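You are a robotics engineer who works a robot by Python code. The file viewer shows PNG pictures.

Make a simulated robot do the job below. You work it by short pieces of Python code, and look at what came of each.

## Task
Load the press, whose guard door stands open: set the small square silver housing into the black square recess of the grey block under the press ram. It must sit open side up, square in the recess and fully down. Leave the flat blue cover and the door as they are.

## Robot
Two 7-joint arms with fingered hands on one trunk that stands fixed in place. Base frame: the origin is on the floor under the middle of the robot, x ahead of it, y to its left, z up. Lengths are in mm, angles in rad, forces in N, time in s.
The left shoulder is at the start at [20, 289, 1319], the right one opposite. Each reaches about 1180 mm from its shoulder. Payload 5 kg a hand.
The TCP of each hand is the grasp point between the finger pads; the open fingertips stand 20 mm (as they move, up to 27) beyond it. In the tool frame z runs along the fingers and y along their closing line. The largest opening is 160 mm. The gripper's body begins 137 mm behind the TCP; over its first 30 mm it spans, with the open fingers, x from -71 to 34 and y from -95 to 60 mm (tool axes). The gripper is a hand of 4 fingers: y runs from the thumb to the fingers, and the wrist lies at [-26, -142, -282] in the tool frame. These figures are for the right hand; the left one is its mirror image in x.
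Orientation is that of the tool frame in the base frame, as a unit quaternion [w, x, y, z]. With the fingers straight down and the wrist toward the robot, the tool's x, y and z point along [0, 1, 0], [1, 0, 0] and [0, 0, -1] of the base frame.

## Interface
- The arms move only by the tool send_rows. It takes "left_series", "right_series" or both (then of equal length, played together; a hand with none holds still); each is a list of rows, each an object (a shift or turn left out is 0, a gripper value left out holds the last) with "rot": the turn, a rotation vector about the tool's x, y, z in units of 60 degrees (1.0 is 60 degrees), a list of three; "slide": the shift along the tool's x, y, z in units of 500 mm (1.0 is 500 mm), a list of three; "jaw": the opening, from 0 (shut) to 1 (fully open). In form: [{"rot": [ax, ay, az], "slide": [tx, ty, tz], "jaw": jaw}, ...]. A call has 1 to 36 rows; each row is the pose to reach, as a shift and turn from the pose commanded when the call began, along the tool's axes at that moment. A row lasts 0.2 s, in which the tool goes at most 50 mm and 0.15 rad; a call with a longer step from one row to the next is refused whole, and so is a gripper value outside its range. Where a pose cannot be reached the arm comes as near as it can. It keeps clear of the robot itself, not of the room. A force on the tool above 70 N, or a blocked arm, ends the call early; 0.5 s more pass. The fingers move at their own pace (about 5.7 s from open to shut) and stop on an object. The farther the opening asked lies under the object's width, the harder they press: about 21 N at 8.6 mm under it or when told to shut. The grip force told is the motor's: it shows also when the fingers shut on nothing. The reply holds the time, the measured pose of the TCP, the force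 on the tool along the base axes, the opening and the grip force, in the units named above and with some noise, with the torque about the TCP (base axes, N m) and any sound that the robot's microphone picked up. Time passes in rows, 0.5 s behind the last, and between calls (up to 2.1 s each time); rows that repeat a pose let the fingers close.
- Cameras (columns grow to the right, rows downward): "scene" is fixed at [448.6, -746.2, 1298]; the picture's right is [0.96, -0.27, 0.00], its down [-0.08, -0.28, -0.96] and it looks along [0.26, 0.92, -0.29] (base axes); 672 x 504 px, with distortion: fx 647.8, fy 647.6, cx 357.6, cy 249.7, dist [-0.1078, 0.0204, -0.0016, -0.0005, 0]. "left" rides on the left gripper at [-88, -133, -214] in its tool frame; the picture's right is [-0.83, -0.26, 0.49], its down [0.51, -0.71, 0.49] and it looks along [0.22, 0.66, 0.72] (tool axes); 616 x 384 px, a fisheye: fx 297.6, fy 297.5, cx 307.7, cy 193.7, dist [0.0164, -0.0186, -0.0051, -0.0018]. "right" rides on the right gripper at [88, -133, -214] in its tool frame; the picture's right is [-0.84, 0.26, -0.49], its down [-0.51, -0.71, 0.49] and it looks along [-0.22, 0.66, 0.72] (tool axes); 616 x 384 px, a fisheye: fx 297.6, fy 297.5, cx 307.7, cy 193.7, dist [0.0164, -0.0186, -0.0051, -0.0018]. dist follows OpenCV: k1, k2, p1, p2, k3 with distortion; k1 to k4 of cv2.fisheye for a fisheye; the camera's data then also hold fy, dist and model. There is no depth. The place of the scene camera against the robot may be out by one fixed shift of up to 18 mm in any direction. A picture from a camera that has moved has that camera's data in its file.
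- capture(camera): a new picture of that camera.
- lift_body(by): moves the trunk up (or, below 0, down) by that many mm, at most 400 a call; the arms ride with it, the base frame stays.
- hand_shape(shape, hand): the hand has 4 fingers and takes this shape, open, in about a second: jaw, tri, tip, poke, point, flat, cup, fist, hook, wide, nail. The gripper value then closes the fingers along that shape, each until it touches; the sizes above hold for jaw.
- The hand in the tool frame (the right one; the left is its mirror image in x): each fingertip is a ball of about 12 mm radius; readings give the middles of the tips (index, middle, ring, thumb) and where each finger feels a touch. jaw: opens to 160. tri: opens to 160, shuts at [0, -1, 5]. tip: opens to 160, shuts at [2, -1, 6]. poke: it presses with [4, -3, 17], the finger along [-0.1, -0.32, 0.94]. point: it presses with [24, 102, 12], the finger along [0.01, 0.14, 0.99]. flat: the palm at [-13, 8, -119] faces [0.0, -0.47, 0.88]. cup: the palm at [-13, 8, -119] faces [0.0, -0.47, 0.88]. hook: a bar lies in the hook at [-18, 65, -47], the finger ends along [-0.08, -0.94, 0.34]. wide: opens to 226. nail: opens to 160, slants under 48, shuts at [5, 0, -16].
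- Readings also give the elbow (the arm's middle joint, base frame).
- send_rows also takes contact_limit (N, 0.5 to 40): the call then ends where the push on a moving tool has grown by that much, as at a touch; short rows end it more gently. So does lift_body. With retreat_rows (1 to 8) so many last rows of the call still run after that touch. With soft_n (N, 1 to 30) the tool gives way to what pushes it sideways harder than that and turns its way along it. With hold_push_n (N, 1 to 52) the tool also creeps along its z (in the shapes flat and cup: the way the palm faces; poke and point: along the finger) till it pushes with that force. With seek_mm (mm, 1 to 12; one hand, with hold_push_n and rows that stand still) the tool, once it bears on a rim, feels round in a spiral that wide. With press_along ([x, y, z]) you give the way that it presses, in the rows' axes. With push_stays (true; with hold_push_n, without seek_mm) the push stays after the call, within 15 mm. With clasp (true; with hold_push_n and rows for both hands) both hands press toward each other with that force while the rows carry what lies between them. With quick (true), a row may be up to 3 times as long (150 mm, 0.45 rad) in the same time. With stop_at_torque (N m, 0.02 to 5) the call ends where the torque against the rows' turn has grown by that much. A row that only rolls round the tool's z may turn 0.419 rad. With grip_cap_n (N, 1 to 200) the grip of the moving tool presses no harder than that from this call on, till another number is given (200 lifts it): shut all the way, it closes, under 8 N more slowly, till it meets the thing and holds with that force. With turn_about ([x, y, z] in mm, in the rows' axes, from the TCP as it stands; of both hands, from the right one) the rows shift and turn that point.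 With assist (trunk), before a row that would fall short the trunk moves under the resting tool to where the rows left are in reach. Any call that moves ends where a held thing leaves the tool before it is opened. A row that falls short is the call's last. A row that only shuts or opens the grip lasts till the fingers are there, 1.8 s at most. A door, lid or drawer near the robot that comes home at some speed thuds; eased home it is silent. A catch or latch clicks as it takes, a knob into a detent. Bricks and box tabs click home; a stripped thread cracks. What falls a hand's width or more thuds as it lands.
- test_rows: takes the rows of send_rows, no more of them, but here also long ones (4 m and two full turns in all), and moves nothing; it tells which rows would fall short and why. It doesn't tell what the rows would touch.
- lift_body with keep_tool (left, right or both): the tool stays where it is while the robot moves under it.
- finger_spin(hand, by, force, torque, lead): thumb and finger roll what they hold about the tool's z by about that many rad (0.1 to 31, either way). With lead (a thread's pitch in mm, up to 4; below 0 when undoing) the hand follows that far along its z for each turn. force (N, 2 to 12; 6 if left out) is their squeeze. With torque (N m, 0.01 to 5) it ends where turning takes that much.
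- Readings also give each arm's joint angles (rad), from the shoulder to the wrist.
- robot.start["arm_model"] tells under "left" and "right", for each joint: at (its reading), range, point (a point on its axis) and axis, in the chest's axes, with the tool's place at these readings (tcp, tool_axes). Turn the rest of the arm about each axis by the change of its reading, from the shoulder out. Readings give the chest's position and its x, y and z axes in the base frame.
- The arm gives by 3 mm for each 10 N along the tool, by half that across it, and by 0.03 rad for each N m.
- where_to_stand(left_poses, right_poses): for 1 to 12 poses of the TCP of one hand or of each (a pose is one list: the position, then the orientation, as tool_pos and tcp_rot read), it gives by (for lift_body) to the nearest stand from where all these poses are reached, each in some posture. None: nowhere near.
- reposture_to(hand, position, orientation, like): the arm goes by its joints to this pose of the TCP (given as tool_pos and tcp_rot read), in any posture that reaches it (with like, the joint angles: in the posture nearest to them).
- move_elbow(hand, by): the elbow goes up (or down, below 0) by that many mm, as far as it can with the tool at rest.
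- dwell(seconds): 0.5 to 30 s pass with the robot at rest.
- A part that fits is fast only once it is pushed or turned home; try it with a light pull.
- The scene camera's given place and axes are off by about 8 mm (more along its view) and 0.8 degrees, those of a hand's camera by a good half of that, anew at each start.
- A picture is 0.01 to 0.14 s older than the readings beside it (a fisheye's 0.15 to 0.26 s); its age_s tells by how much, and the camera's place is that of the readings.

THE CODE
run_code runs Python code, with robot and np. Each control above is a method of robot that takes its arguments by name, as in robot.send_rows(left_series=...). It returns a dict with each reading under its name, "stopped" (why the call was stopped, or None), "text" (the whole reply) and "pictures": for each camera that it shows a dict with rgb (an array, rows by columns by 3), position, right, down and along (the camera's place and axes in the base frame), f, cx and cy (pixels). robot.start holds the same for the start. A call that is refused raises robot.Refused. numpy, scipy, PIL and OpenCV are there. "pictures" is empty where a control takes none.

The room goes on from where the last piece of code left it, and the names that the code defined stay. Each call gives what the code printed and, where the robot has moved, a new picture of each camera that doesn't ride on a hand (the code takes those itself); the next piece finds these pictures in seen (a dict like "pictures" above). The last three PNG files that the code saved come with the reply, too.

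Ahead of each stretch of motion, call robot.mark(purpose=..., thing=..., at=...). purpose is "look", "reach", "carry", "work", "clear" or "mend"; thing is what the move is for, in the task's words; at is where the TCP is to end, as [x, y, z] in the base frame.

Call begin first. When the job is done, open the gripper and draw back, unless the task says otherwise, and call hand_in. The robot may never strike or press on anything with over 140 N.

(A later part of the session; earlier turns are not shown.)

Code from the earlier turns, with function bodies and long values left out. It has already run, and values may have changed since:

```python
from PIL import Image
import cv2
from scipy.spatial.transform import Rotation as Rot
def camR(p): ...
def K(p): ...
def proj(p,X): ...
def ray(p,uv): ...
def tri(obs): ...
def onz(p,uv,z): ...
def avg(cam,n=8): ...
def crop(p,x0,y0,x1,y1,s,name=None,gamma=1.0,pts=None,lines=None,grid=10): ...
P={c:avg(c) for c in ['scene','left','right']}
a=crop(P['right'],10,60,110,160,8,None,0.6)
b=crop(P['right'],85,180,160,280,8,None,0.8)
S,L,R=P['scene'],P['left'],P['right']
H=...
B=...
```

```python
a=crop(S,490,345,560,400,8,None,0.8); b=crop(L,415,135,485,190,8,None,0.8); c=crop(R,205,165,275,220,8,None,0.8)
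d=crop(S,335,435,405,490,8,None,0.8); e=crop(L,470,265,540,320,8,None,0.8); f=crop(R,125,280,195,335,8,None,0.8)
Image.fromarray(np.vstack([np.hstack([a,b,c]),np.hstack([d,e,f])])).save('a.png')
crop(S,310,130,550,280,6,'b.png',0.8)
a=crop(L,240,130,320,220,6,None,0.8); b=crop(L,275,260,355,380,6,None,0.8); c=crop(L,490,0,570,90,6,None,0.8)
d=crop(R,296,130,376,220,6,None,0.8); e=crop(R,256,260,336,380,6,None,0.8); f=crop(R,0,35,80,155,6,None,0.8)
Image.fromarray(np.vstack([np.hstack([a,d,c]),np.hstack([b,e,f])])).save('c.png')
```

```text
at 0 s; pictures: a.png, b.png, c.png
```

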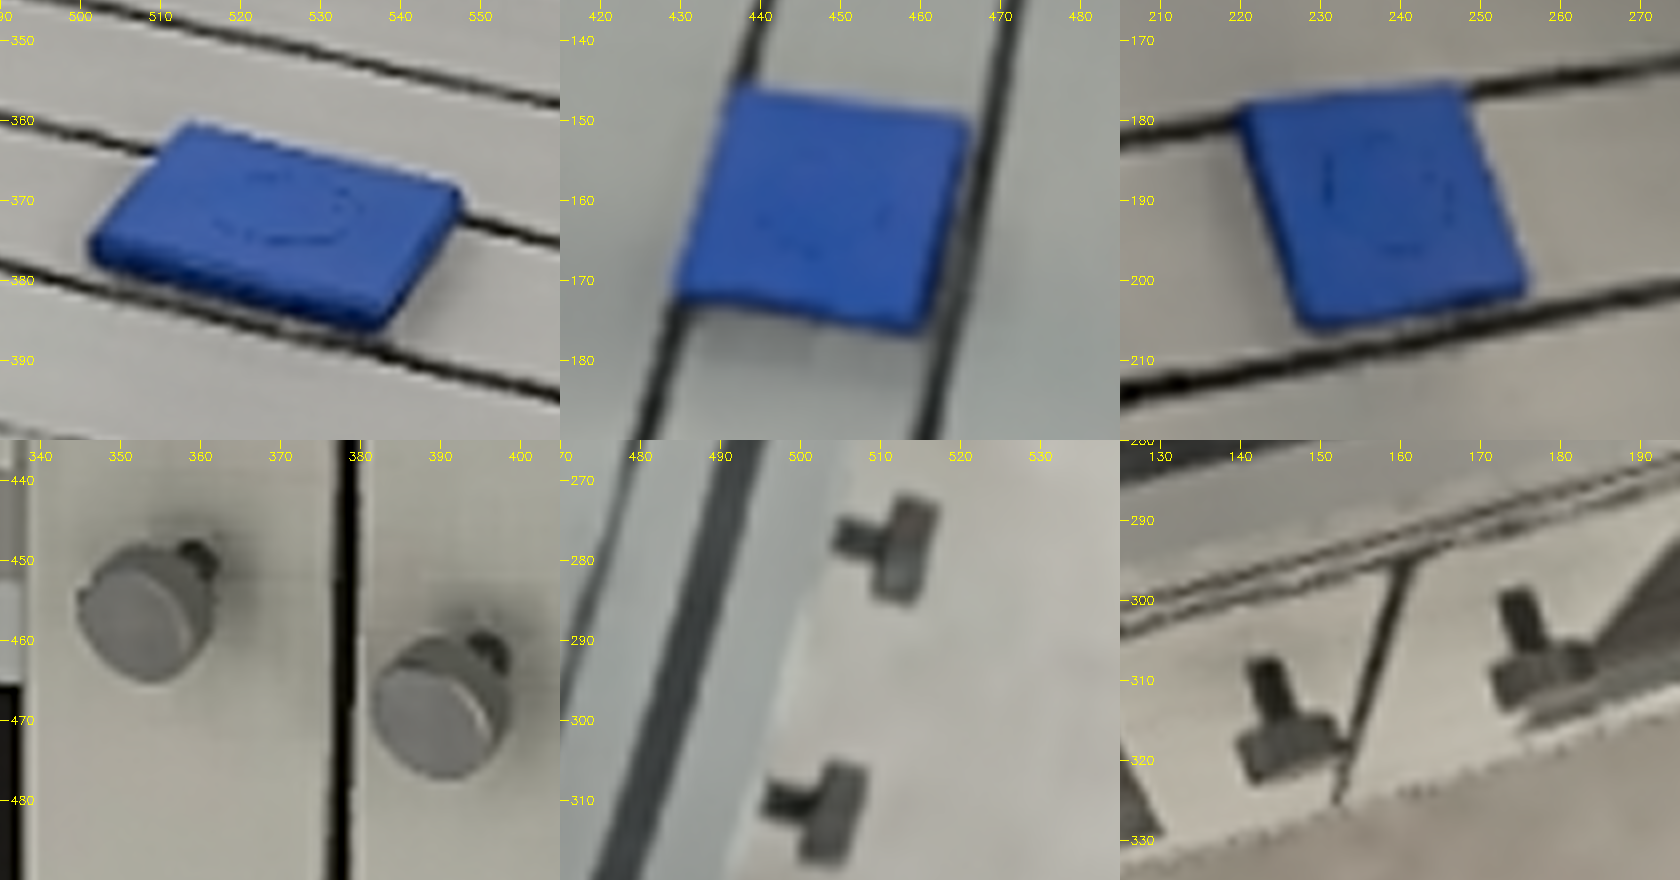

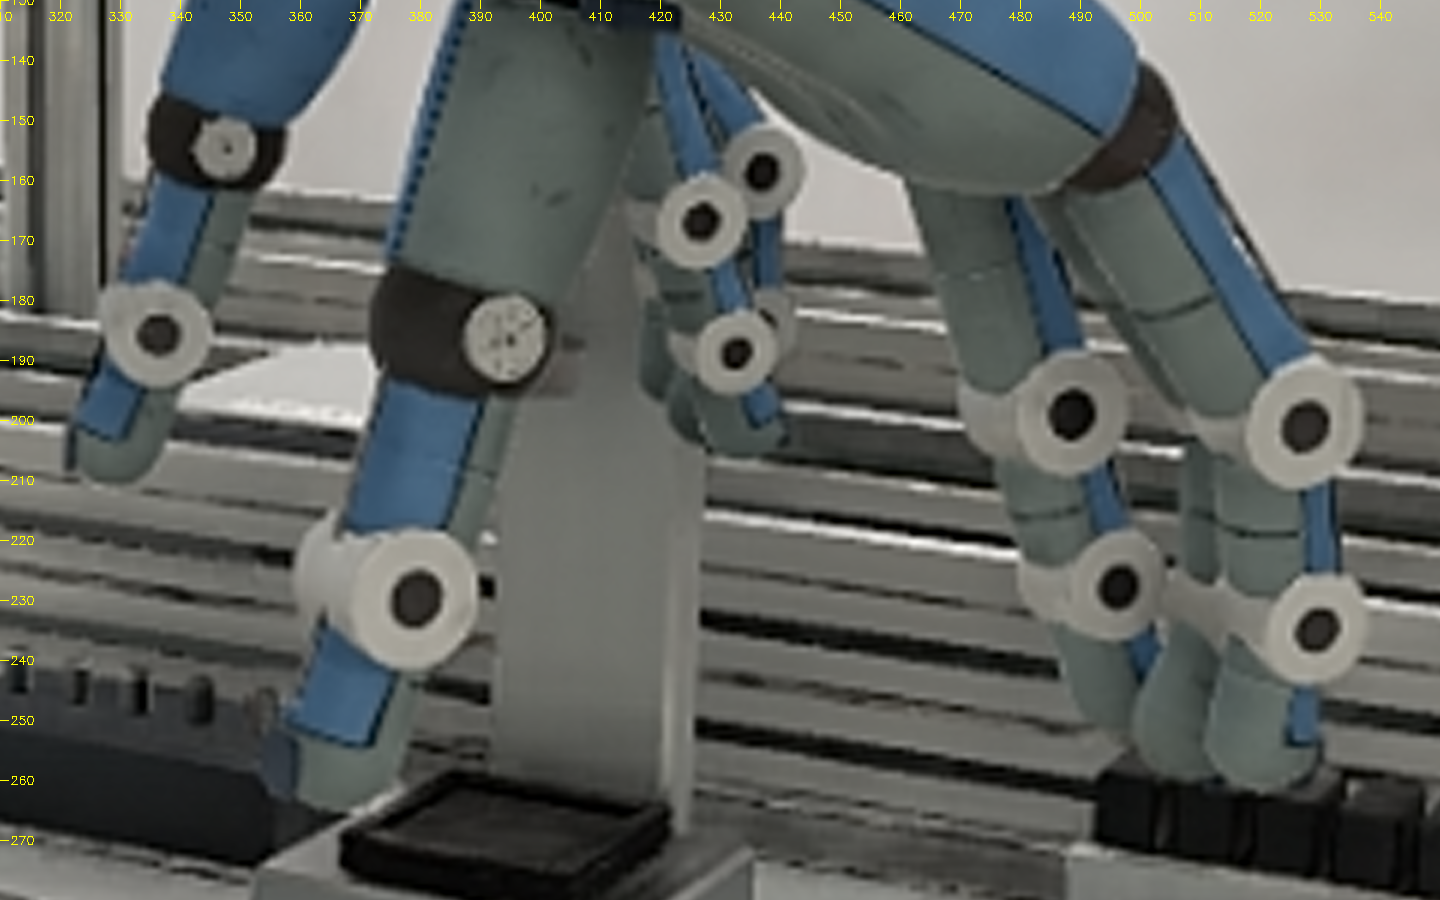

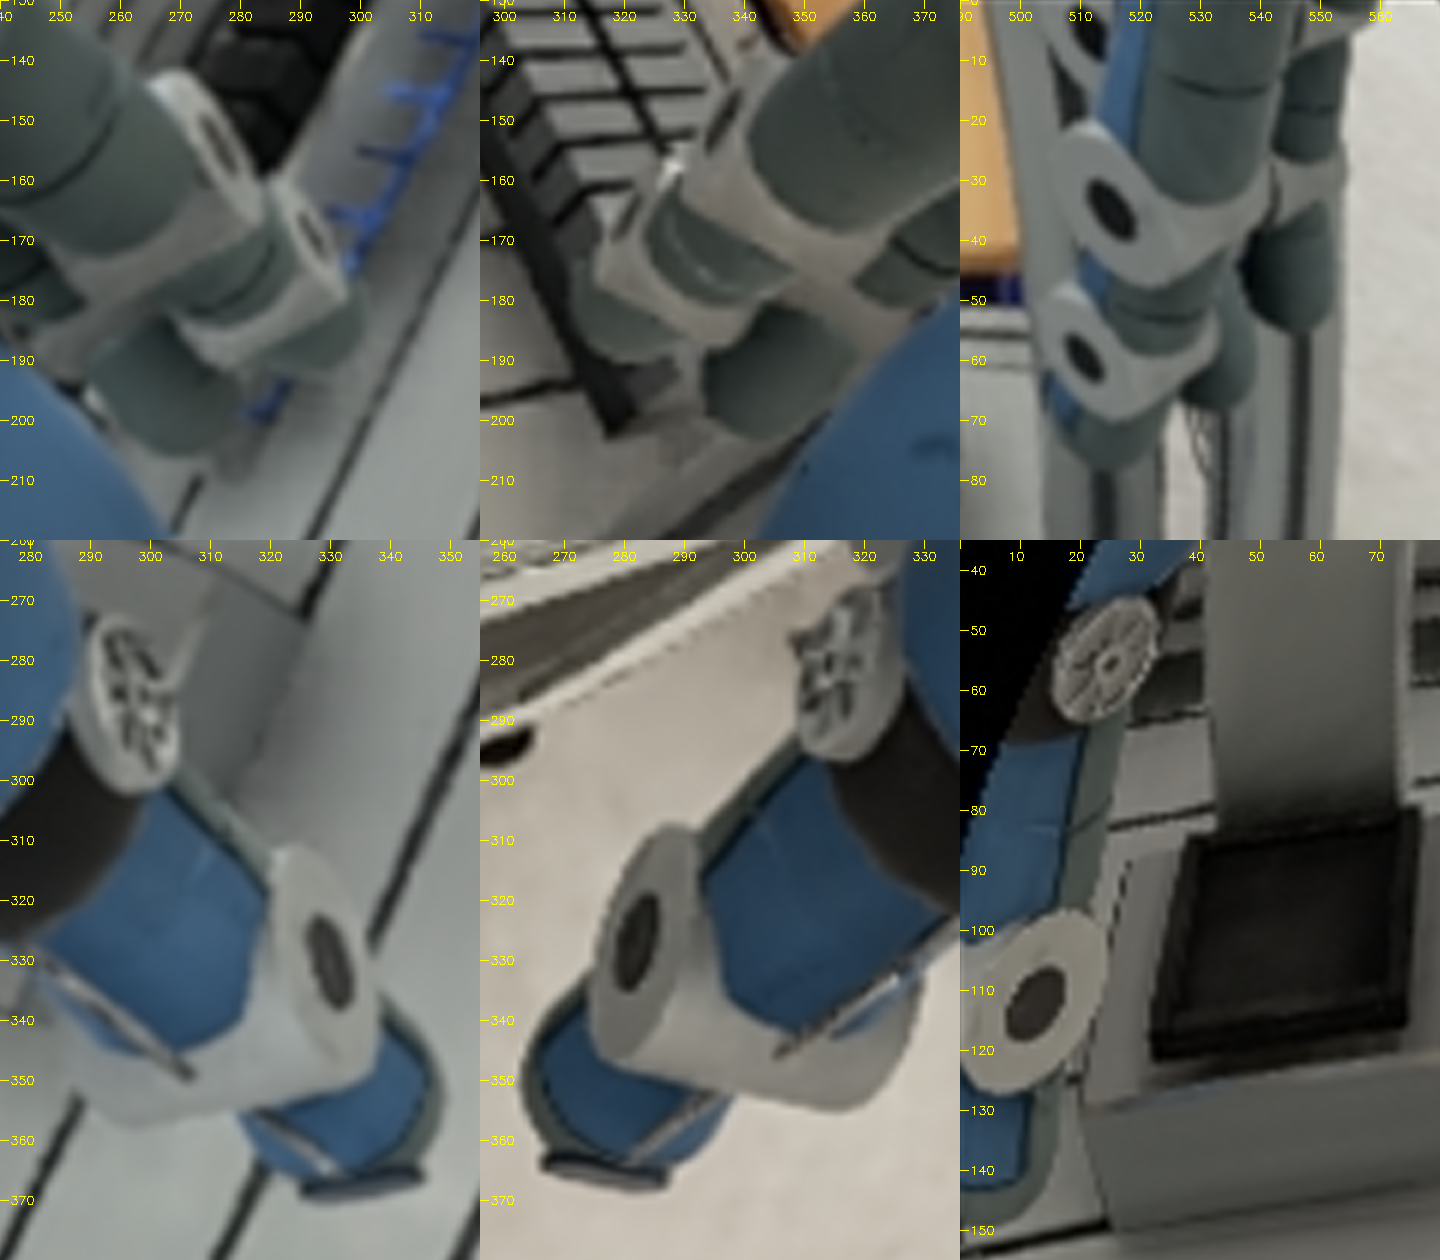

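```python
from scipy.optimize import least_squares
def q2R(q): return Rot.from_quat([q[1],q[2],q[3],q[0]]).as_matrix()
def R2q(Rm):
    x,y,z,w=Rot.from_matrix(Rm).as_quat(); return [w,x,y,z]
def state(n=8):
    rs=[robot.capture(camera='scene') for _ in range(n)]
    return rs
r=robot.capture(camera='scene'); print(r.keys()); print(r['text'])
st=robot.start
T0={h:(np.array(st[h+'_tool_pos']),q2R(st[h+'_tcp_rot'])) for h in ['left','right']}
for c in P: P[c]['cam']=c; P[c]['T']=T0
def corr(p,c):
    q=dict(p); R0=camR(p); R1=Rot.from_rotvec(c[3:]).as_matrix()@R0
    q['position']=np.array(p['position'])+R0.T@c[:3]; q['right'],q['down'],q['along']=R1; return q
OBS=[]
def ob(p,n,uv,s=0.5): OBS.append((p,n,np.array(uv,float),s))
for k,v in H.items():
    for p,uv in zip([S,L,R],v): ob(p,'hi_'+k,uv)
for k,v in B.items():
    for p,uv in zip([S,R],v): ob(p,k.replace(' ','_'),uv,0.8)
ob(L,'blk_fr0',(325.5,273),0.8); ob(L,'blk_fr',(309.5,274),1.0)
for k,v in {'fl':[(500.8,374.3),(459.8,175),(227.5,204.3)],'bl':[(513.3,360),(429.3,171),(221,177.8)],'br':[(547.7,368),(436.5,145.5),(247.7,175.2)],'fr':[(537.5,383.5),(466,150),(256.3,200)]}.items():
    for p,uv in zip([S,L,R],v): ob(p,'cv_'+k,uv,0.7)
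for k,v in {'w_k1':[(353.3,456.7),(504,311.8),(145.8,318.3)],'w_k2':[(390.2,468.4),(513,278.7),(178,309.3)]}.items():
    for p,uv in zip([S,L,R],v): ob(p,k,uv,0.7)
ob(S,'L:TD',(336.5,185.7),.3);ob(R,'L:TD',(12.7,112.4),.5);ob(L,'L:TD',(330.3,330),.7);ob(R,'R:TD',(282.3,327),1)
ob(S,'L:TM',(347.8,154.7),.3);ob(R,'L:TM',(24.9,55.7),.5);ob(L,'L:TM',(298.5,287),1.5);ob(R,'R:TM',(314,283),1.5)
ob(S,'L:IP',(426.8,166.8),.3);ob(R,'L:IP',(135,13.3),.5);ob(L,'R:IP',(515.3,35),1);ob(L,'L:IP',(276,154),.7);ob(R,'R:IP',(336.8,150),1)
ob(S,'L:ID',(432.7,189),.3);ob(R,'L:ID',(135,37),.5);ob(L,'R:ID',(510.8,59.7),1);ob(L,'L:ID',(292.7,168.5),.7);ob(R,'R:ID',(320.3,165.5),1)
KNOWN={}
for h in ['left','right']:
    for i,n in enumerate(['index','middle','ring','thumb']):
        KNOWN[f'k_{h}_{n}']=T0[h][0]+T0[h][1]@np.array(st[h+'_fingertips'][i])
ob(S,'k_left_thumb',(329.3,203.5),1.5);ob(S,'k_left_index',(433.8,199.3),1.5);ob(S,'k_right_thumb',(367,255.5),2);ob(S,'k_right_ring',(520.5,252.5),1.5);ob(S,'k_right_middle',(508,251),1.5)
ob(L,'k_left_middle',(269,195),2);ob(L,'k_left_index',(290,181.5),2);ob(R,'k_right_middle',(343.5,192),2);ob(R,'k_right_index',(322.5,179.5),2)
ob(S,'ho_fl0',(364.5,356),1);ob(S,'ho_fr0',(397,363),1);ob(S,'ho_fl',(364.5,337),1);ob(S,'ho_fr',(397,343.3),1);ob(S,'ho_br',(410.7,330.5),1)
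ob(L,'ho_bl',(404,293.7),1);ob(L,'ho_br',(415,257.5),1);ob(L,'ho_fr',(453.3,264),1);ob(L,'ho_fl',(444,304),1)
ob(R,'ho_bl',(98,207.3),1);ob(R,'ho_br',(132.7,199.8),1);ob(R,'ho_fr',(142.3,233),1);ob(R,'ho_fl',(105.3,242),1);ob(R,'ho_fl0',(107.5,250),1.5)
PAR={'h_x':797,'h_y':205,'h_a':-0.73,'h_wi':45,'h_wo':60,'h_h':35,'tz':800,'b_x':880,'b_y':440,'b_a':-0.78,'b_w':130,'b_d':100,'b_h':50,'r_w':80,'r_h':12,'c_x':930,'c_y':50,'c_a':-0.78,'c_w':60,'c_h':6}
SG={'fl':(-1,-1),'fr':(1,-1),'bl':(-1,1),'br':(1,1)}
def rect(x,y,a,w,d,z,k):
    sx,sy=SG[k]; return np.array([x+np.cos(a)*sx*w/2-np.sin(a)*sy*d/2,y+np.sin(a)*sx*w/2+np.cos(a)*sy*d/2,z])
FREE={'w_k1':[700,150,650],'w_k2':[740,100,650],'TD':[-15,-85,-25],'TM':[-15,-70,-70],'IP':[-22,80,-50],'ID':[-22,90,-15]}
def point(n,p,g,fr):
    if n in KNOWN: return KNOWN[n]
    if n[:2]=='w_': return fr[n]
    if n[:2]=='L:': t,Rm=p['T']['left']; return t+Rm@fr[n[2:]]
    if n[:2]=='R:': t,Rm=p['T']['right']; return t+Rm@(fr[n[2:]]*[-1,1,1])
    a,k=n.split('_'); low=k.endswith('0'); k=k[:2]
    if a=='hi': return rect(g['h_x'],g['h_y'],g['h_a'],g['h_wi'],g['h_wi'],g['tz']+g['h_h'],k)
    if a=='ho': return rect(g['h_x'],g['h_y'],g['h_a'],g['h_wo'],g['h_wo'],g['tz']+(0 if low else g['h_h']),k)
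    if a=='cv': return rect(g['c_x'],g['c_y'],g['c_a'],g['c_w'],g['c_w'],g['tz']+g['c_h'],k)
    if a=='blk': return rect(g['b_x'],g['b_y'],g['b_a'],g['b_w'],g['b_d'],g['tz']+(0 if low else g['b_h']),k)
    if a=='rim': return rect(g['b_x'],g['b_y'],g['b_a'],g['r_w'],g['r_w'],g['tz']+g['b_h']+(0 if low else g['r_h']),k)
    if a=='rin': return rect(g['b_x'],g['b_y'],g['b_a'],g['r_wi'],g['r_wi'],g['tz']+g['b_h']+(0 if low else g['r_h']),k)
CC={c:np.zeros(6) for c in P}
SIG={'scene':np.array([11,11,13,.01,.01,.01]),'left':np.array([3,3,4,.006,.006,.006]),'right':np.array([3,3,4,.006,.006,.006])}
def BA(verbose=True):
    global PAR,FREE,CC
    pk=list(PAR); fk=list(FREE); ck=list(CC)
    def unpack(x):
        g=dict(zip(pk,x[:len(pk)])); i=len(pk); fr={k:x[i+3*j:i+3*j+3] for j,k in enumerate(fk)}; i+=3*len(fk)
        return g,fr,{k:x[i+6*j:i+6*j+6] for j,k in enumerate(ck)}
    def res(x):
        g,fr,cc=unpack(x); cache={}; out=[]
        groups={}
        for o in OBS: groups.setdefault(id(o[0]),[]).append(o)
        for os_ in groups.values():
            p=os_[0][0]; q=corr(p,cc[p['cam']])
            X=[point(o[1],p,g,fr) for o in os_]
            out.append(((proj(q,X)-[o[2] for o in os_])/np.array([o[3] for o in os_])[:,None]).ravel())
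        for k in ck: out.append(cc[k]/SIG[k])
        out.append([(g['c_h']-6)/1.5])
        return np.concatenate(out)
    x0=np.concatenate([[PAR[k] for k in pk]]+[FREE[k] for k in fk]+[CC[k] for k in ck]).astype(float)
    s=least_squares(res,x0,x_scale='jac',loss='soft_l1',f_scale=2)
    PAR,FREE,CC=unpack(s.x); sd=unpack(np.sqrt(np.diag(np.linalg.pinv(s.jac.T@s.jac))))
    print('cost',s.cost,len(s.fun))
    print({k:(round(PAR[k],3),round(sd[0][k],3)) for k in pk})
    for k in fk: print(k,FREE[k],end='; ')
    print()
    for k in ck: print(k,CC[k][:3],np.degrees(CC[k][3:]))
    if verbose:
        for p,n,uv,sg in OBS:
            e=proj(corr(p,CC[p['cam']]),point(n,p,PAR,FREE))[0]-uv
            if np.abs(e).max()>1.6*sg: print(p['cam'],p.get('tag'),n,e)
BA()
def C(p): return corr(p,CC[p['cam']])
```

```text
dict_keys(['stopped', 'text', 'taken', 'pictures'])
taken
cost 47.99748930282216 201
{'h_x': (np.float64(790.647), np.float64(1.275)), 'h_y': (np.float64(201.226), np.float64(0.744)), 'h_a': (np.float64(-0.737), np.float64(0.007)), 'h_wi': (np.float64(43.428), np.float64(0.441)), 'h_wo': (np.float64(58.573), np.float64(0.742)), 'h_h': (np.float64(35.821), np.float64(1.07)), 'tz': (np.float64(804.137), np.float64(2.268)), 'b_x': (np.float64(887.455), np.float64(1.858)), 'b_y': (np.float64(445.317), np.float64(2.44)), 'b_a': (np.float64(-0.788), np.float64(0.008)), 'b_w': (np.float64(137.659), np.float64(1.378)), 'b_d': (np.float64(106.52), np.float64(2.29)), 'b_h': (np.float64(53.046), np.float64(1.18)), 'r_w': (np.float64(85.239), np.float64(1.147)), 'r_h': (np.float64(13.86), np.float64(1.063)), 'c_x': (np.float64(973.962), np.float64(1.74)), 'c_y': (np.float64(63.435), np.float64(0.991)), 'c_a': (np.float64(-0.83), np.float64(0.011)), 'c_w': (np.float64(57.92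), np.float64(0.697)), 'c_h': (np.float64(6.3), np.float64(1.046))}
w_k1 [702.94 103.23 677.96]; w_k2 [748.93  56.47 678.83]; TD [-17.15 -84.44 -28.93]; TM [-27.87 -68.6  -80.86]; IP [-28.24  69.55 -56.03]; ID [-25.26  83.14 -17.25]; 
scene [8.28 6.27 9.82] [ 0.12 -0.69  0.14]
left [ 2.02 -1.9  -7.07] [ 0.36 -0.1   0.06]
right [-3.41  2.27 -4.88] [ 0.26 -0.46 -0.09]
scene None hi_br [-1.12 -0.09]
left None blk_fr [ 2.   -9.03]
at 0 s; pictures: none, as the robot has not moved
```

```python
OBS[:]=[o for o in OBS if not(o[0] is L and o[1]=='blk_fr')]
BA()
def ortho(p,cx,cy,z,a,half=80,s=5,gamma=0.5):
    n=int(2*half*s); u,v=np.meshgrid(np.arange(n)/s-half,half-np.arange(n)/s)
    X=np.stack([cx+np.cos(a)*u-np.sin(a)*v,cy+np.sin(a)*u+np.cos(a)*v,np.full_like(u,z)],-1).reshape(-1,3)
    uv=proj(C(p),X).reshape(n,n,2).astype(np.float32)
    im=cv2.remap((255*(p['rgb']/255)**gamma).astype(np.float32),uv[...,0],uv[...,1],cv2.INTER_CUBIC)
    out=np.clip(im,0,255).astype(np.uint8).copy()
    for t in range(-int(half)//10*10+10,int(half),10):
        k=int((t+half)*s); cv2.line(out,(k,0),(k,8),(255,255,0),1); cv2.putText(out,str(t),(k-10,20),0,0.35,(255,255,0),1)
        k=int((half-t)*s); cv2.line(out,(0,k),(8,k),(255,255,0),1); cv2.putText(out,str(t),(10,k+4),0,0.35,(255,255,0),1)
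    return out
g=PAR; zr=g['tz']+g['b_h']+g['r_h']
Image.fromarray(np.hstack([ortho(p,g['b_x'],g['b_y'],zr,g['b_a']) for p in [R,S]])).save('a.png')
# ram axis
ax=[[g['b_x'],g['b_y'],z] for z in range(880,1400,20)]
print(np.c_[[a[2] for a in ax],proj(C(R),ax),proj(C(S),ax),proj(C(L),ax)])
a=crop(R,0,0,120,130,7,None,0.7,pts=proj(C(R),ax)); b=crop(S,310,0,510,260,3.5,None,0.7,pts=proj(C(S),ax),grid=20)
Image.fromarray(np.hstack([a,b])).save('b.png')
U=np.array([np.cos(g['b_a']),np.sin(g['b_a']),0]); V=np.array([-U[1],U[0],0]); O=np.array([g['b_x'],g['b_y'],0])
def m(X): X=np.atleast_2d(X)-O; return np.c_[X@U,X@V,X[:,2]]
print('left post base',m(onz(C(S),[(178,330),(191,328),(197,322)],g['tz'])))
print('right post base',m(onz(C(S),[(560,420),(567,412)],g['tz'])))
print('hose',m(onz(C(S),[(249,269)],g['tz'])))
print('housing',m([g['h_x'],g['h_y'],0]),'Lsh',m([20,289,1319]),'Rsh',m([20,-289,1319]))
for h in ['left','right']: print(h,m(T0[h][0]),m(st[h+'_elbow']))
```

```text
cost 30.98823327665249 199
{'h_x': (np.float64(790.748), np.float64(1.281)), 'h_y': (np.float64(201.048), np.float64(0.741)), 'h_a': (np.float64(-0.737), np.float64(0.007)), 'h_wi': (np.float64(43.433), np.float64(0.439)), 'h_wo': (np.float64(58.589), np.float64(0.742)), 'h_h': (np.float64(35.585), np.float64(1.072)), 'tz': (np.float64(804.308), np.float64(2.268)), 'b_x': (np.float64(887.441), np.float64(1.859)), 'b_y': (np.float64(444.196), np.float64(2.445)), 'b_a': (np.float64(-0.787), np.float64(0.008)), 'b_w': (np.float64(137.987), np.float64(1.369)), 'b_d': (np.float64(106.286), np.float64(2.285)), 'b_h': (np.float64(53.176), np.float64(1.186)), 'r_w': (np.float64(85.094), np.float64(1.142)), 'r_h': (np.float64(13.907), np.float64(1.065)), 'c_x': (np.float64(974.155), np.float64(1.744)), 'c_y': (np.float64(63.259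), np.float64(0.993)), 'c_a': (np.float64(-0.83), np.float64(0.011)), 'c_w': (np.float64(57.949), np.float64(0.697)), 'c_h': (np.float64(6.11), np.float64(1.045))}
w_k1 [703.06 102.94 677.94]; w_k2 [749.05  56.18 678.81]; TD [-17.26 -84.43 -28.88]; TM [-27.98 -68.62 -80.82]; IP [-28.23  69.64 -55.99]; ID [-25.23  83.28 -17.19]; 
scene [7.41 6.28 9.61] [ 0.12 -0.74  0.16]
left [ 2.14 -2.07 -7.21] [ 0.39 -0.08  0.1 ]
right [-3.8   2.15 -4.98] [ 0.28 -0.54 -0.09]
scene None hi_br [-1.15 -0.07]
[[ 880.     54.14   93.51  394.59  262.72  264.05  287.64]
 [ 900.     53.32   85.05  394.82  253.37  256.76  284.55]
 [ 920.     52.62   76.2   395.05  243.94  249.03  281.22]
 [ 940.     52.06   66.96  395.28  234.43  240.84  277.63]
 [ 960.     51.66   57.32  395.51  224.83  232.16  273.76]
 [ 980.     51.47   47.28  395.74  215.15  222.96  269.57]
 [1000.     51.51   36.85  395.97  205.38  213.23  265.05]
 [1020.     51.83   26.04  396.2   195.53  202.93  260.16]
 [1040.     52.47   14.88  396.43  185.6   192.05  254.88]
 [1060.     53.48    3.4   396.66  175.59  180.58  249.17]
 [1080.     54.9    -8.37  396.89  165.49  168.51  243.01]
 [1100.     56.8   -20.35  397.12  155.31  155.86  236.37]
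 [1120.     59.23  -32.48  397.35  145.06  142.65  229.23]
 [1140.     62.24  -44.67  397.58  134.72  128.91  221.57]
 [1160.     65.89  -56.8   397.81  124.3   114.72  213.39]
 [1180.     70.25  -68.74  398.04  113.81  100.16  204.7 ]
 [1200.     75.35  -80.34  398.26  103.24   85.33  195.49]
 [1220.     81.23  -91.44  398.49   92.59   70.38  185.83]
 [1240.     87.92 -101.85  398.71   81.86   55.49  175.74]
 [1260.     95.45 -111.38  398.94   71.07   40.84  165.31]
 [1280.    103.79 -119.81  399.16   60.2    26.64  154.64]
 [1300.    112.94 -126.94  399.38   49.25   13.13  143.83]
 [1320.    122.84 -132.57  399.61   38.24    0.54  133.01]
 [1340.    133.43 -136.5   399.83   27.16  -10.89  122.33]
 [1360.    144.62 -138.56  400.04   16.01  -20.96  111.94]
 [1380.    156.31 -138.6   400.26    4.79  -29.46  102.  ]]
left post base [[-270.23 -348.47  804.31]
 [-255.87 -329.38  804.31]
 [-265.43 -302.47  804.31]]
right post base [[ 411.88 -317.64  804.31]
 [ 416.18 -291.22  804.31]]
hose [[-374.72   -2.66  804.31]]
housing [[ 104.06 -240.09    0.  ]] Lsh [[-502.13 -724.16 1319.  ]] Rsh [[  -92.57 -1132.02  1319.  ]]
left [[  51.09 -166.51 1051.8 ]] [[-293.35 -471.71 1624.3 ]]
right [[ 247.59 -401.29 1054.  ]] [[ 171.21 -870.69 1572.8 ]]
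at 0 s; pictures: a.png, b.png
```

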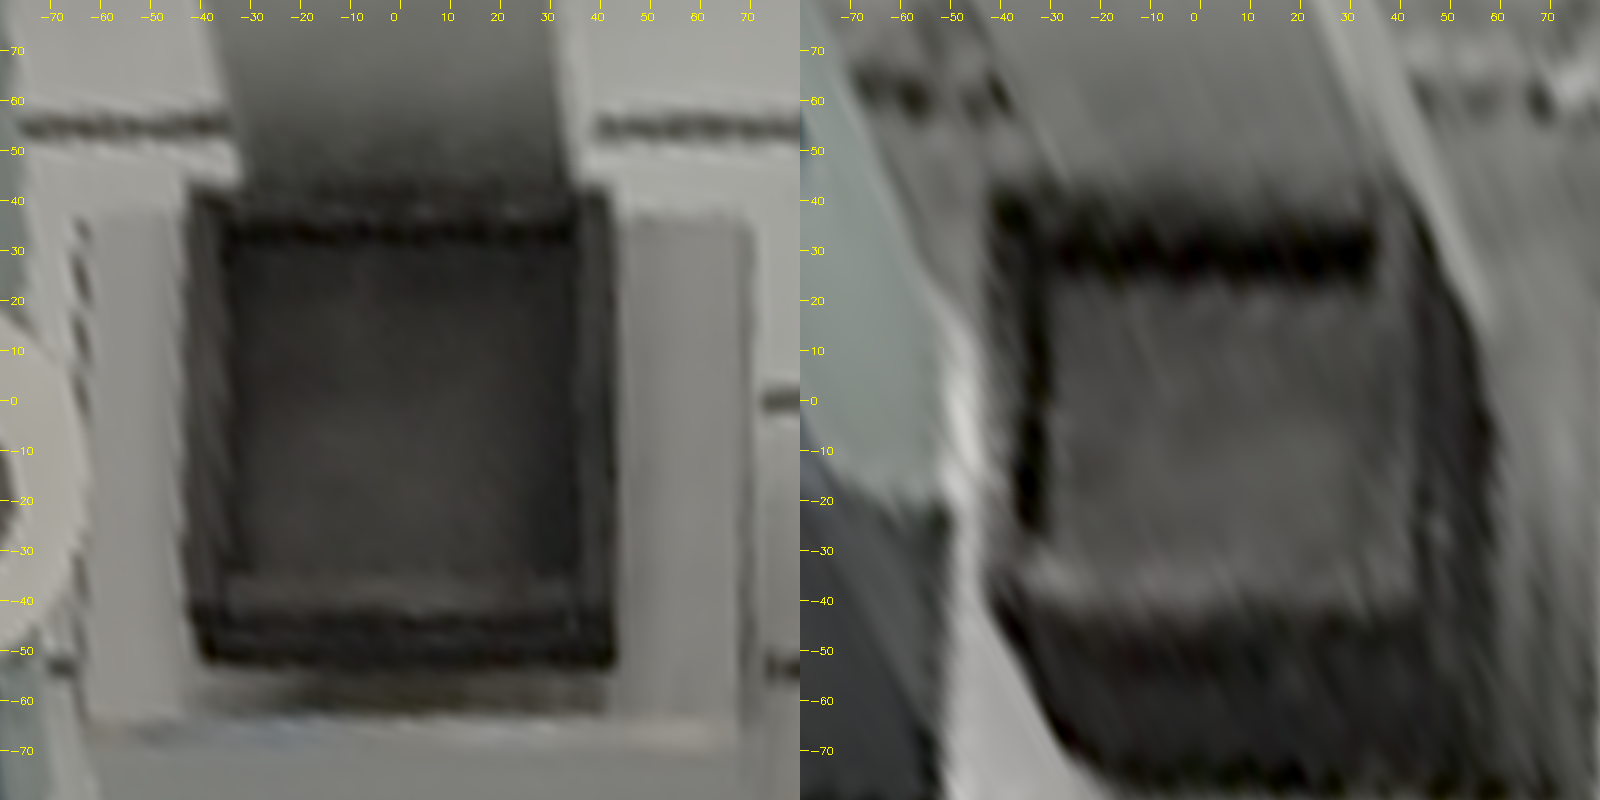

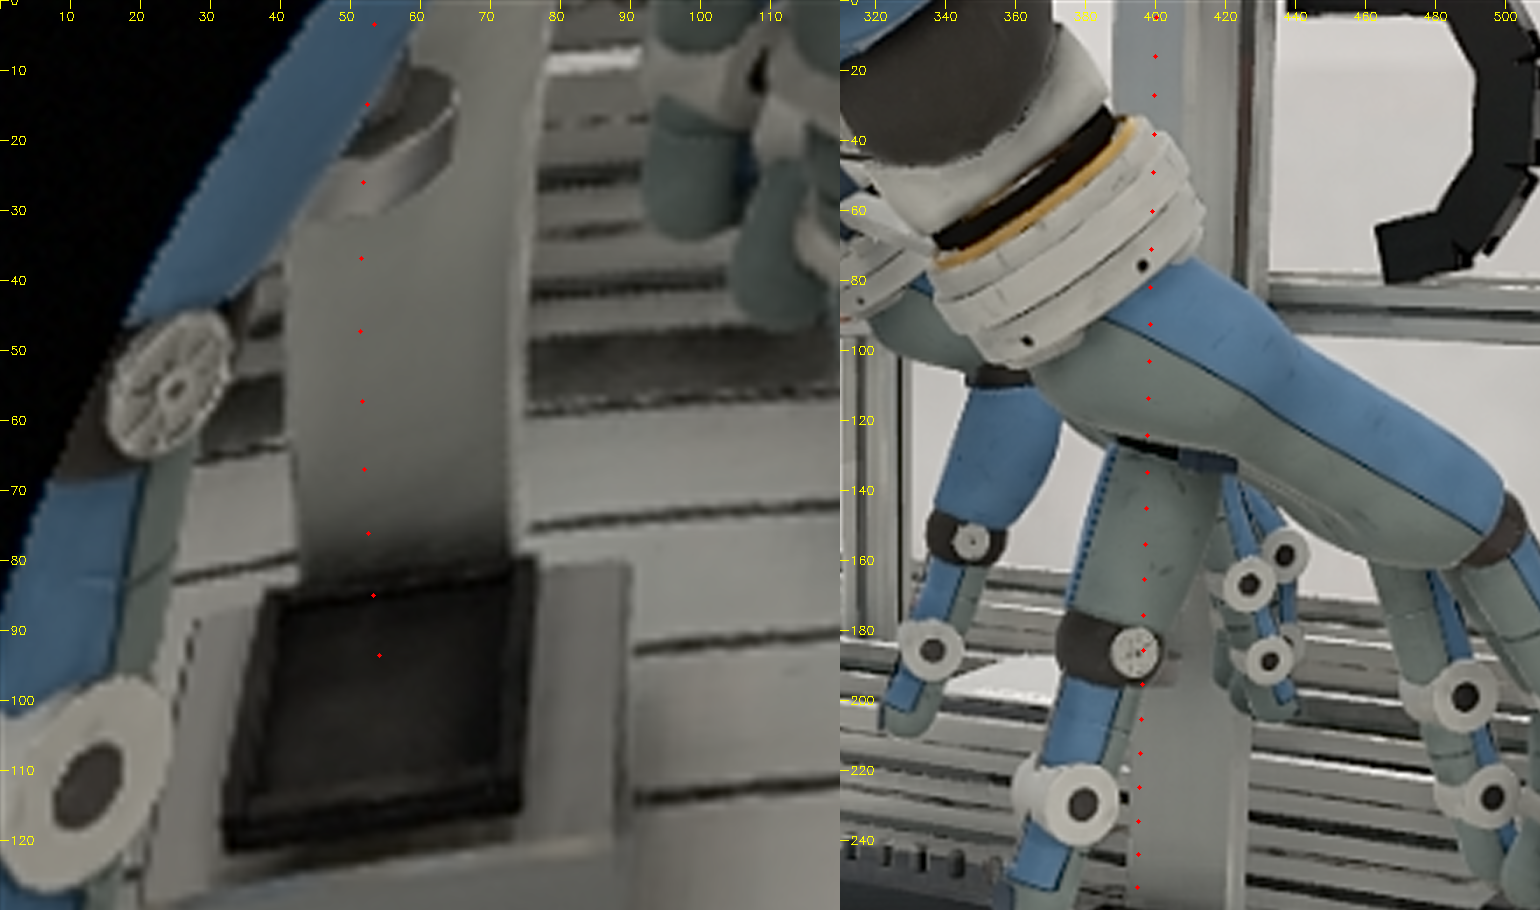

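```python
AM=robot.start['arm_model']['left']
last=robot.start
def fk(q,rd=None):
    rd=rd or last
    Rm=np.eye(3); t=np.zeros(3); pts=[]; axs=[]
    for i in range(7):
        p=np.array(AM['point'][i]); a=np.array(AM['axis'][i]); a=a/np.linalg.norm(a)
        pts.append(Rm@p+t); axs.append(Rm@a)
        Ri=Rot.from_rotvec(a*(q[i]-AM['at'][i])).as_matrix()
        t=t+Rm@(p-Ri@p); Rm=Rm@Ri
    Cx=np.array(rd['chest axes']).T; c=np.array(rd['chest position'])
    return c+Cx@(Rm@np.array(AM['tcp'])+t), Cx@Rm@np.array(AM['tool_axes']).T, np.array([c+Cx@p for p in pts]), np.array([Cx@a for a in axs])
q0=np.array(st['left_joint angles']); print(fk(q0)[:3])
Z=np.array([0,0,1.])
def ori(a,th):
    u=np.array([np.cos(a),np.sin(a),0]); v=np.array([-u[1],u[0],0])
    return np.array([v*np.cos(th)+Z*np.sin(th),u,v*np.sin(th)-Z*np.cos(th)]).T
TH=np.radians(55)
Rg=ori(g['h_a'],TH); Rp=ori(g['b_a'],TH); print(np.linalg.det(Rg))
lo,hi=np.array(AM['range']).T
def ik(pos,Rm,qi,ey=None):
    def f(q):
        t,Rr,pts,_=fk(q)
        e=[t-pos,300*Rot.from_matrix(Rr@Rm.T).as_rotvec(),0.05*(q-qi)]
        if ey is not None: e.append([0.05*(pts[3][1]-ey)])
        return np.concatenate(e)
    s=least_squares(f,np.clip(qi,lo+1e-3,hi-1e-3),bounds=(lo,hi)); return s.x
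post=(O-267*U-348*V)[:2]; print('post',post)
def clear(q):
    pts=fk(q)[2]; seg=np.vstack([np.linspace(pts[1],pts[3],30),np.linspace(pts[3],pts[4],10),np.linspace(pts[4],pts[5],30)])
    mm=m(seg); du=np.maximum(mm[:,0]+267,0); dv=np.maximum(np.maximum(-348-mm[:,1],mm[:,1]+303),0)
    return np.hypot(du,dv).min()
print('start clearance of axis',clear(q0))
pg=np.array([g['h_x'],g['h_y'],835]); pp=np.array([g['b_x'],g['b_y'],890])
for nm,pos,Rm in [('grasp',pg,Rg),('place',pp,Rp)]:
    for ey in [130,170,210,250,300]:
        q=ik(pos,Rm,q0,ey); print(nm,q,fk(q)[2][3],fk(q)[2][5],round(clear(q)))
def rows_to(p0,R0,poses,jaws=None):
    out=[]
    for i,(p,Rm) in enumerate(poses):
        row={'slide':list(map(float,R0.T@(p-p0)/500)),'rot':list(map(float,Rot.from_matrix(R0.T@Rm).as_rotvec()/np.radians(60)))}
        if jaws is not None and jaws[i] is not None: row['jaw']=float(jaws[i])
        out.append(row)
    return out
r=robot.test_rows(left_series=rows_to(*T0['left'],[(pg+[0,0,70],Rg),(pg,Rg),(pg+[0,0,80],Rg),(pp-100*V+[0,0,25],Rp),(pp+[0,0,25],Rp),(pp,Rp)]))
print(r)
crop(S,70,0,270,360,3.5,'a.png',0.8,grid=20,lines=[proj(C(S),[O+u*U+v*V+Z*z for z in range(804,1500,20)]) for u,v in [(-267,-348),(-267,-303),(-312,-348)]])
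```

```text
(array([ 794.95,  288.4 , 1059.48]), array([[ 0.  ,  1.  ,  0.01],
       [ 1.  , -0.  , -0.  ],
       [-0.  ,  0.01, -1.  ]]), array([[  20.15,  208.1 , 1319.38],
       [  20.17,  288.9 , 1319.38],
       [ 110.9 ,  297.99, 1417.72],
       [ 348.26,  318.95, 1623.67],
       [ 462.55,  319.22, 1548.87],
       [ 650.76,  314.94, 1340.55],
       [ 684.11,  314.94, 1296.9 ]]))
1.0000000000000002
post [452.45 387.83]
start clearance of axis 68.68486743454365
grasp [ 1.89 -0.36 -0.    1.7   0.43  0.9  -1.14] [ 428.    130.   1417.14] [ 540.21  136.89 1018.34] 249
grasp [ 1.88 -0.26  0.1   1.7   0.41  0.94 -1.26] [ 440.91  170.   1419.25] [ 540.21  136.89 1018.34] 213
grasp [ 1.87 -0.16  0.19  1.7   0.4   0.98 -1.38] [ 450.89  209.99 1416.29] [ 540.21  136.88 1018.34] 175
grasp [ 1.85 -0.07  0.28  1.7   0.37  1.02 -1.5 ] [ 458.01  249.99 1408.39] [ 540.22  136.88 1018.35] 137
grasp [ 1.8   0.06  0.4   1.7   0.34  1.07 -1.65] [ 462.72  299.99 1391.27] [ 540.22  136.88 1018.35] 88
place [ 1.67 -0.4  -0.82  1.53 -0.2   0.84 -0.15] [ 441.91  137.38 1337.06] [ 633.97  392.78 1073.32] 142
place [ 1.75 -0.32 -0.66  1.53 -0.21  0.82 -0.31] [ 449.62  170.   1370.08] [ 633.98  392.78 1073.32] 140
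place [ 1.82 -0.21 -0.5   1.53 -0.21  0.79 -0.49] [ 454.43  210.   1398.96] [ 633.98  392.78 1073.32] 135
place [ 1.87 -0.12 -0.37  1.53 -0.21  0.76 -0.65] [ 455.71  250.   1419.04] [ 633.98  392.77 1073.33] 123
place [ 1.91  0.01 -0.23  1.53 -0.2   0.74 -0.85] [ 453.47  300.   1434.57] [ 633.98  392.77 1073.33] 83
{'stopped': None, 'text': 'every row is in reach\nleft fingertips at the last pose, as now bent (base frame): [[948.0, 377.0, 880.0], [961.0, 389.0, 904.0], [970.0, 397.0, 931.0], [821.0, 511.0, 890.0]]', 'every row is in reach': '', 'left fingertips at the last pose, as now bent (base frame)': [[948.0, 377.0, 880.0], [961.0, 389.0, 904.0], [970.0, 397.0, 931.0], [821.0, 511.0, 890.0]], 'pictures': {}}
at 0 s; pictures: scene, a.png
```

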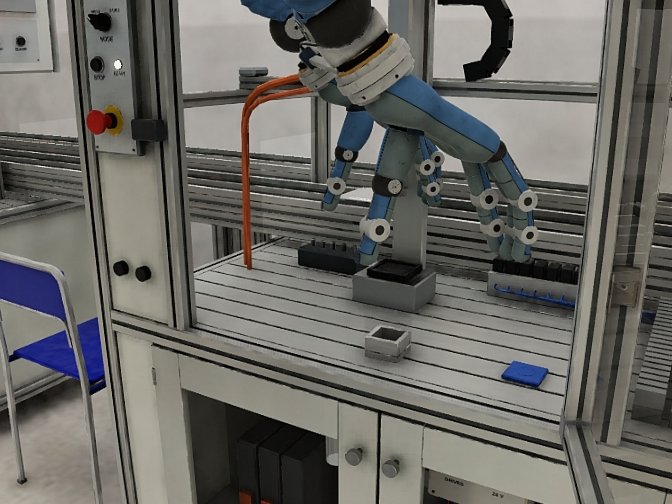

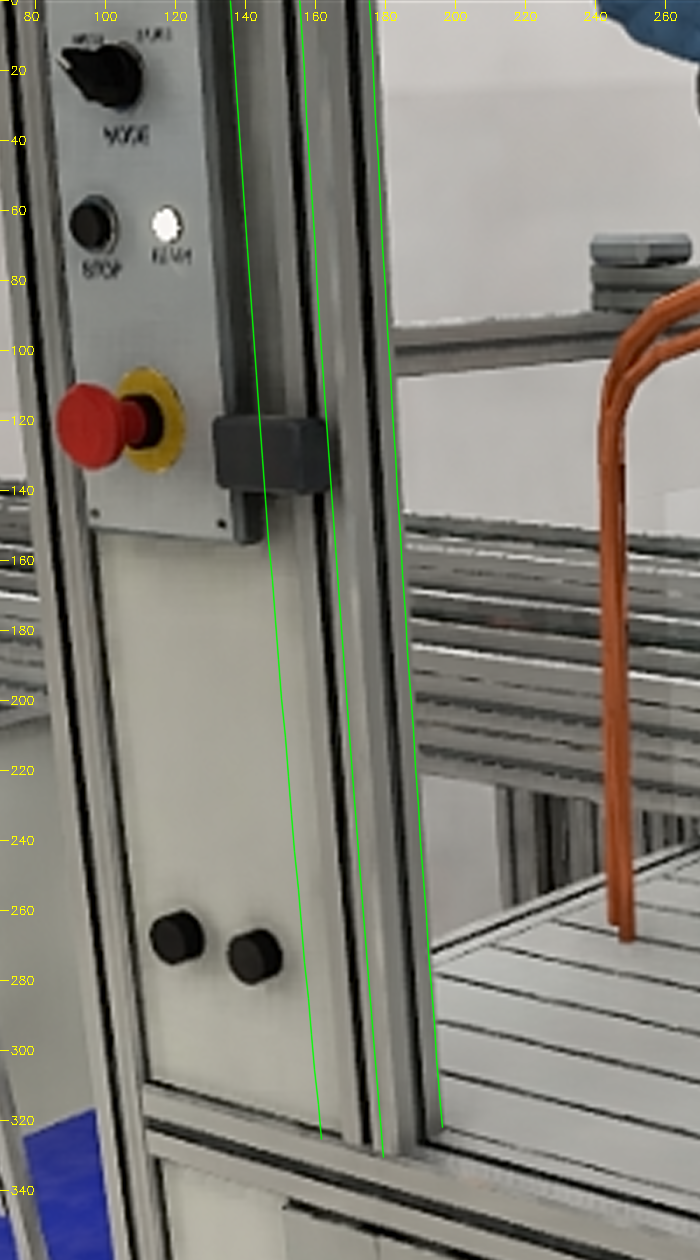

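```python
off=T0['left'][0]-fk(q0)[0]; print(off)
Uh=Rg[:,1]; Vh=np.cross(Z,Uh)
pre=pg+55*Z-30*Vh
q1=ik(pre-off,Rg,q0,170); print(q1)
for s in np.linspace(0,1,11):
    q=q0+(q1-q0)*s; t,Rm,pts,_=fk(q); t=t+off
    cam=t+Rm@[-88,-133,-214]
    print(round(s,1),m(t)[0],'elbow',pts[3],'clr',round(clear(q)),'cam',cam,'d to right cam',round(np.linalg.norm(cam-R['position'])),round(np.linalg.norm(np.linspace(pts[4],pts[6],20)-R['position'],axis=1).min()))
```

```text
[10.55  2.1  -7.68]
[ 2.03 -0.25  0.2   1.85  0.48  0.97 -1.32]
0.0 [  51.09 -166.51 1051.8 ] elbow [ 348.26  318.95 1623.67] clr 69 cam [ 671.13  202.65 1265.03] d to right cam 132 246
0.1 [  74.92 -181.39 1030.6 ] elbow [ 359.58  303.93 1612.15] clr 87 cam [ 657.63  181.96 1232.82] d to right cam 115 219
0.2 [  95.19 -194.92 1009.98] elbow [ 370.11  288.88 1599.87] clr 104 cam [ 644.16  163.52 1199.22] d to right cam 114 195
0.3 [ 111.66 -207.08  990.08] elbow [ 379.82  273.84 1586.89] clr 120 cam [ 630.73  147.24 1164.61] d to right cam 128 173
0.4 [ 124.05 -217.94  971.05] elbow [ 388.64  258.82 1573.27] clr 136 cam [ 617.24  133.12 1129.46] d to right cam 154 156
0.5 [ 132.15 -227.66  953.11] elbow [ 396.54  243.83 1559.07] clr 151 cam [ 603.52  121.28 1094.31] d to right cam 185 143
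0.6 [ 135.78 -236.48  936.51] elbow [ 403.48  228.89 1544.35] clr 166 cam [ 589.28  111.86 1059.74] d to right cam 219 135
0.7 [ 134.83 -244.72  921.53] elbow [ 409.42  214.02 1529.18] clr 179 cam [ 574.21  105.03 1026.4 ] d to right cam 254 133
0.8 [ 129.34 -252.76  908.53] elbow [ 414.33  199.24 1513.64] clr 192 cam [557.94 100.94 994.97] d to right cam 288 137
0.9 [ 119.47 -261.05  897.89] elbow [ 418.19  184.56 1497.79] clr 205 cam [540.09  99.63 966.16] d to right cam 321 144
1.0 [ 105.57 -270.05  890.  ] elbow [ 420.98  169.99 1481.71] clr 218 cam [520.35 101.03 940.67] d to right cam 352 155
at 0 s; pictures: none, as the robot has not moved
```

```python
robot.mark(purpose='reach',thing='small square silver housing',at=[float(x) for x in pg])
r=robot.hand_shape(shape='tip',hand='left'); print(r['left_fingertips'],r['stopped'])
r=robot.reposture_to(hand='left',position=[float(x) for x in pre],orientation=[float(x) for x in R2q(Rg)],like=[float(x) for x in q1]); last=r
print(r['text'])
def Tof(r): return {h:(np.array(r[h+'_tool_pos']),q2R(r[h+'_tcp_rot'])) for h in ['left','right']}
def snap(tag,n=8):
    out={}
    for c in ['scene','left','right']:
        p=avg(c,n); p['cam']=c; p['T']=Tof(last); p['tag']=tag; out[c]=p
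    return out
P1=snap(1)
crop(P1['left'],0,0,616,384,2.5,'a.png',0.8,grid=20); crop(P1['right'],0,0,616,384,2.5,'b.png',0.8,grid=20)
```

```text
[[-0.7, 90.6, 4.2], [16.6, -5.2, -66.9], [44.7, -11.2, -84.7], [0.6, -93.0, 3.1]] None
t: 4.8
left_tool_pos: [770.7, 179.1, 890.2]
left_tcp_rot: [-0.188, 0.81, 0.359, 0.423]
left_contact_force: [-0.6, -0.5, -0.1]
left_moment: [0.03, -0.02, 0.02]
left_opening: 150.4
left_grasp_force: 0.1
left_shape: tip
left_fingertips: [[-0.7, 90.6, 4.2], [15.7, -4.3, -74.1], [45.1, -10.9, -87.8], [0.6, -93.0, 3.1]]
left_joint angles: [2.004, -0.162, 0.271, 1.847, 0.466, 1.028, -1.433]
left_elbow: [431.8, 208.0, 1475.1]
right_tool_pos: [778.0, -16.0, 1053.8]
right_tcp_rot: [0.0, 0.707, 0.707, -0.002]
right_contact_force: [-0.3, 0.1, 0.3]
right_moment: [-0.02, -0.02, -0.02]
right_opening: 159.4
right_grasp_force: 0.1
right_shape: jaw
right_fingertips: [[10.5, 91.6, 5.3], [-19.1, 91.9, 5.9], [-48.3, 93.6, 0.2], [0.3, -93.5, 2.8]]
right_joint angles: [2.232, 0.056, 0.658, 1.583, 1.571, 0.66, -1.618]
right_elbow: [391.5, -291.5, 1571.6]
trunk travel left (down, up): [-321.0, 369.0]
chest position: [11.1, -2.2, 1318.3]
chest axes: [[1.0, 0.0, -0.0086], [0.0, 1.0, 0.0], [0.0086, 0.0, 1.0]]
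at 6 s; pictures: scene, a.png, b.png
```

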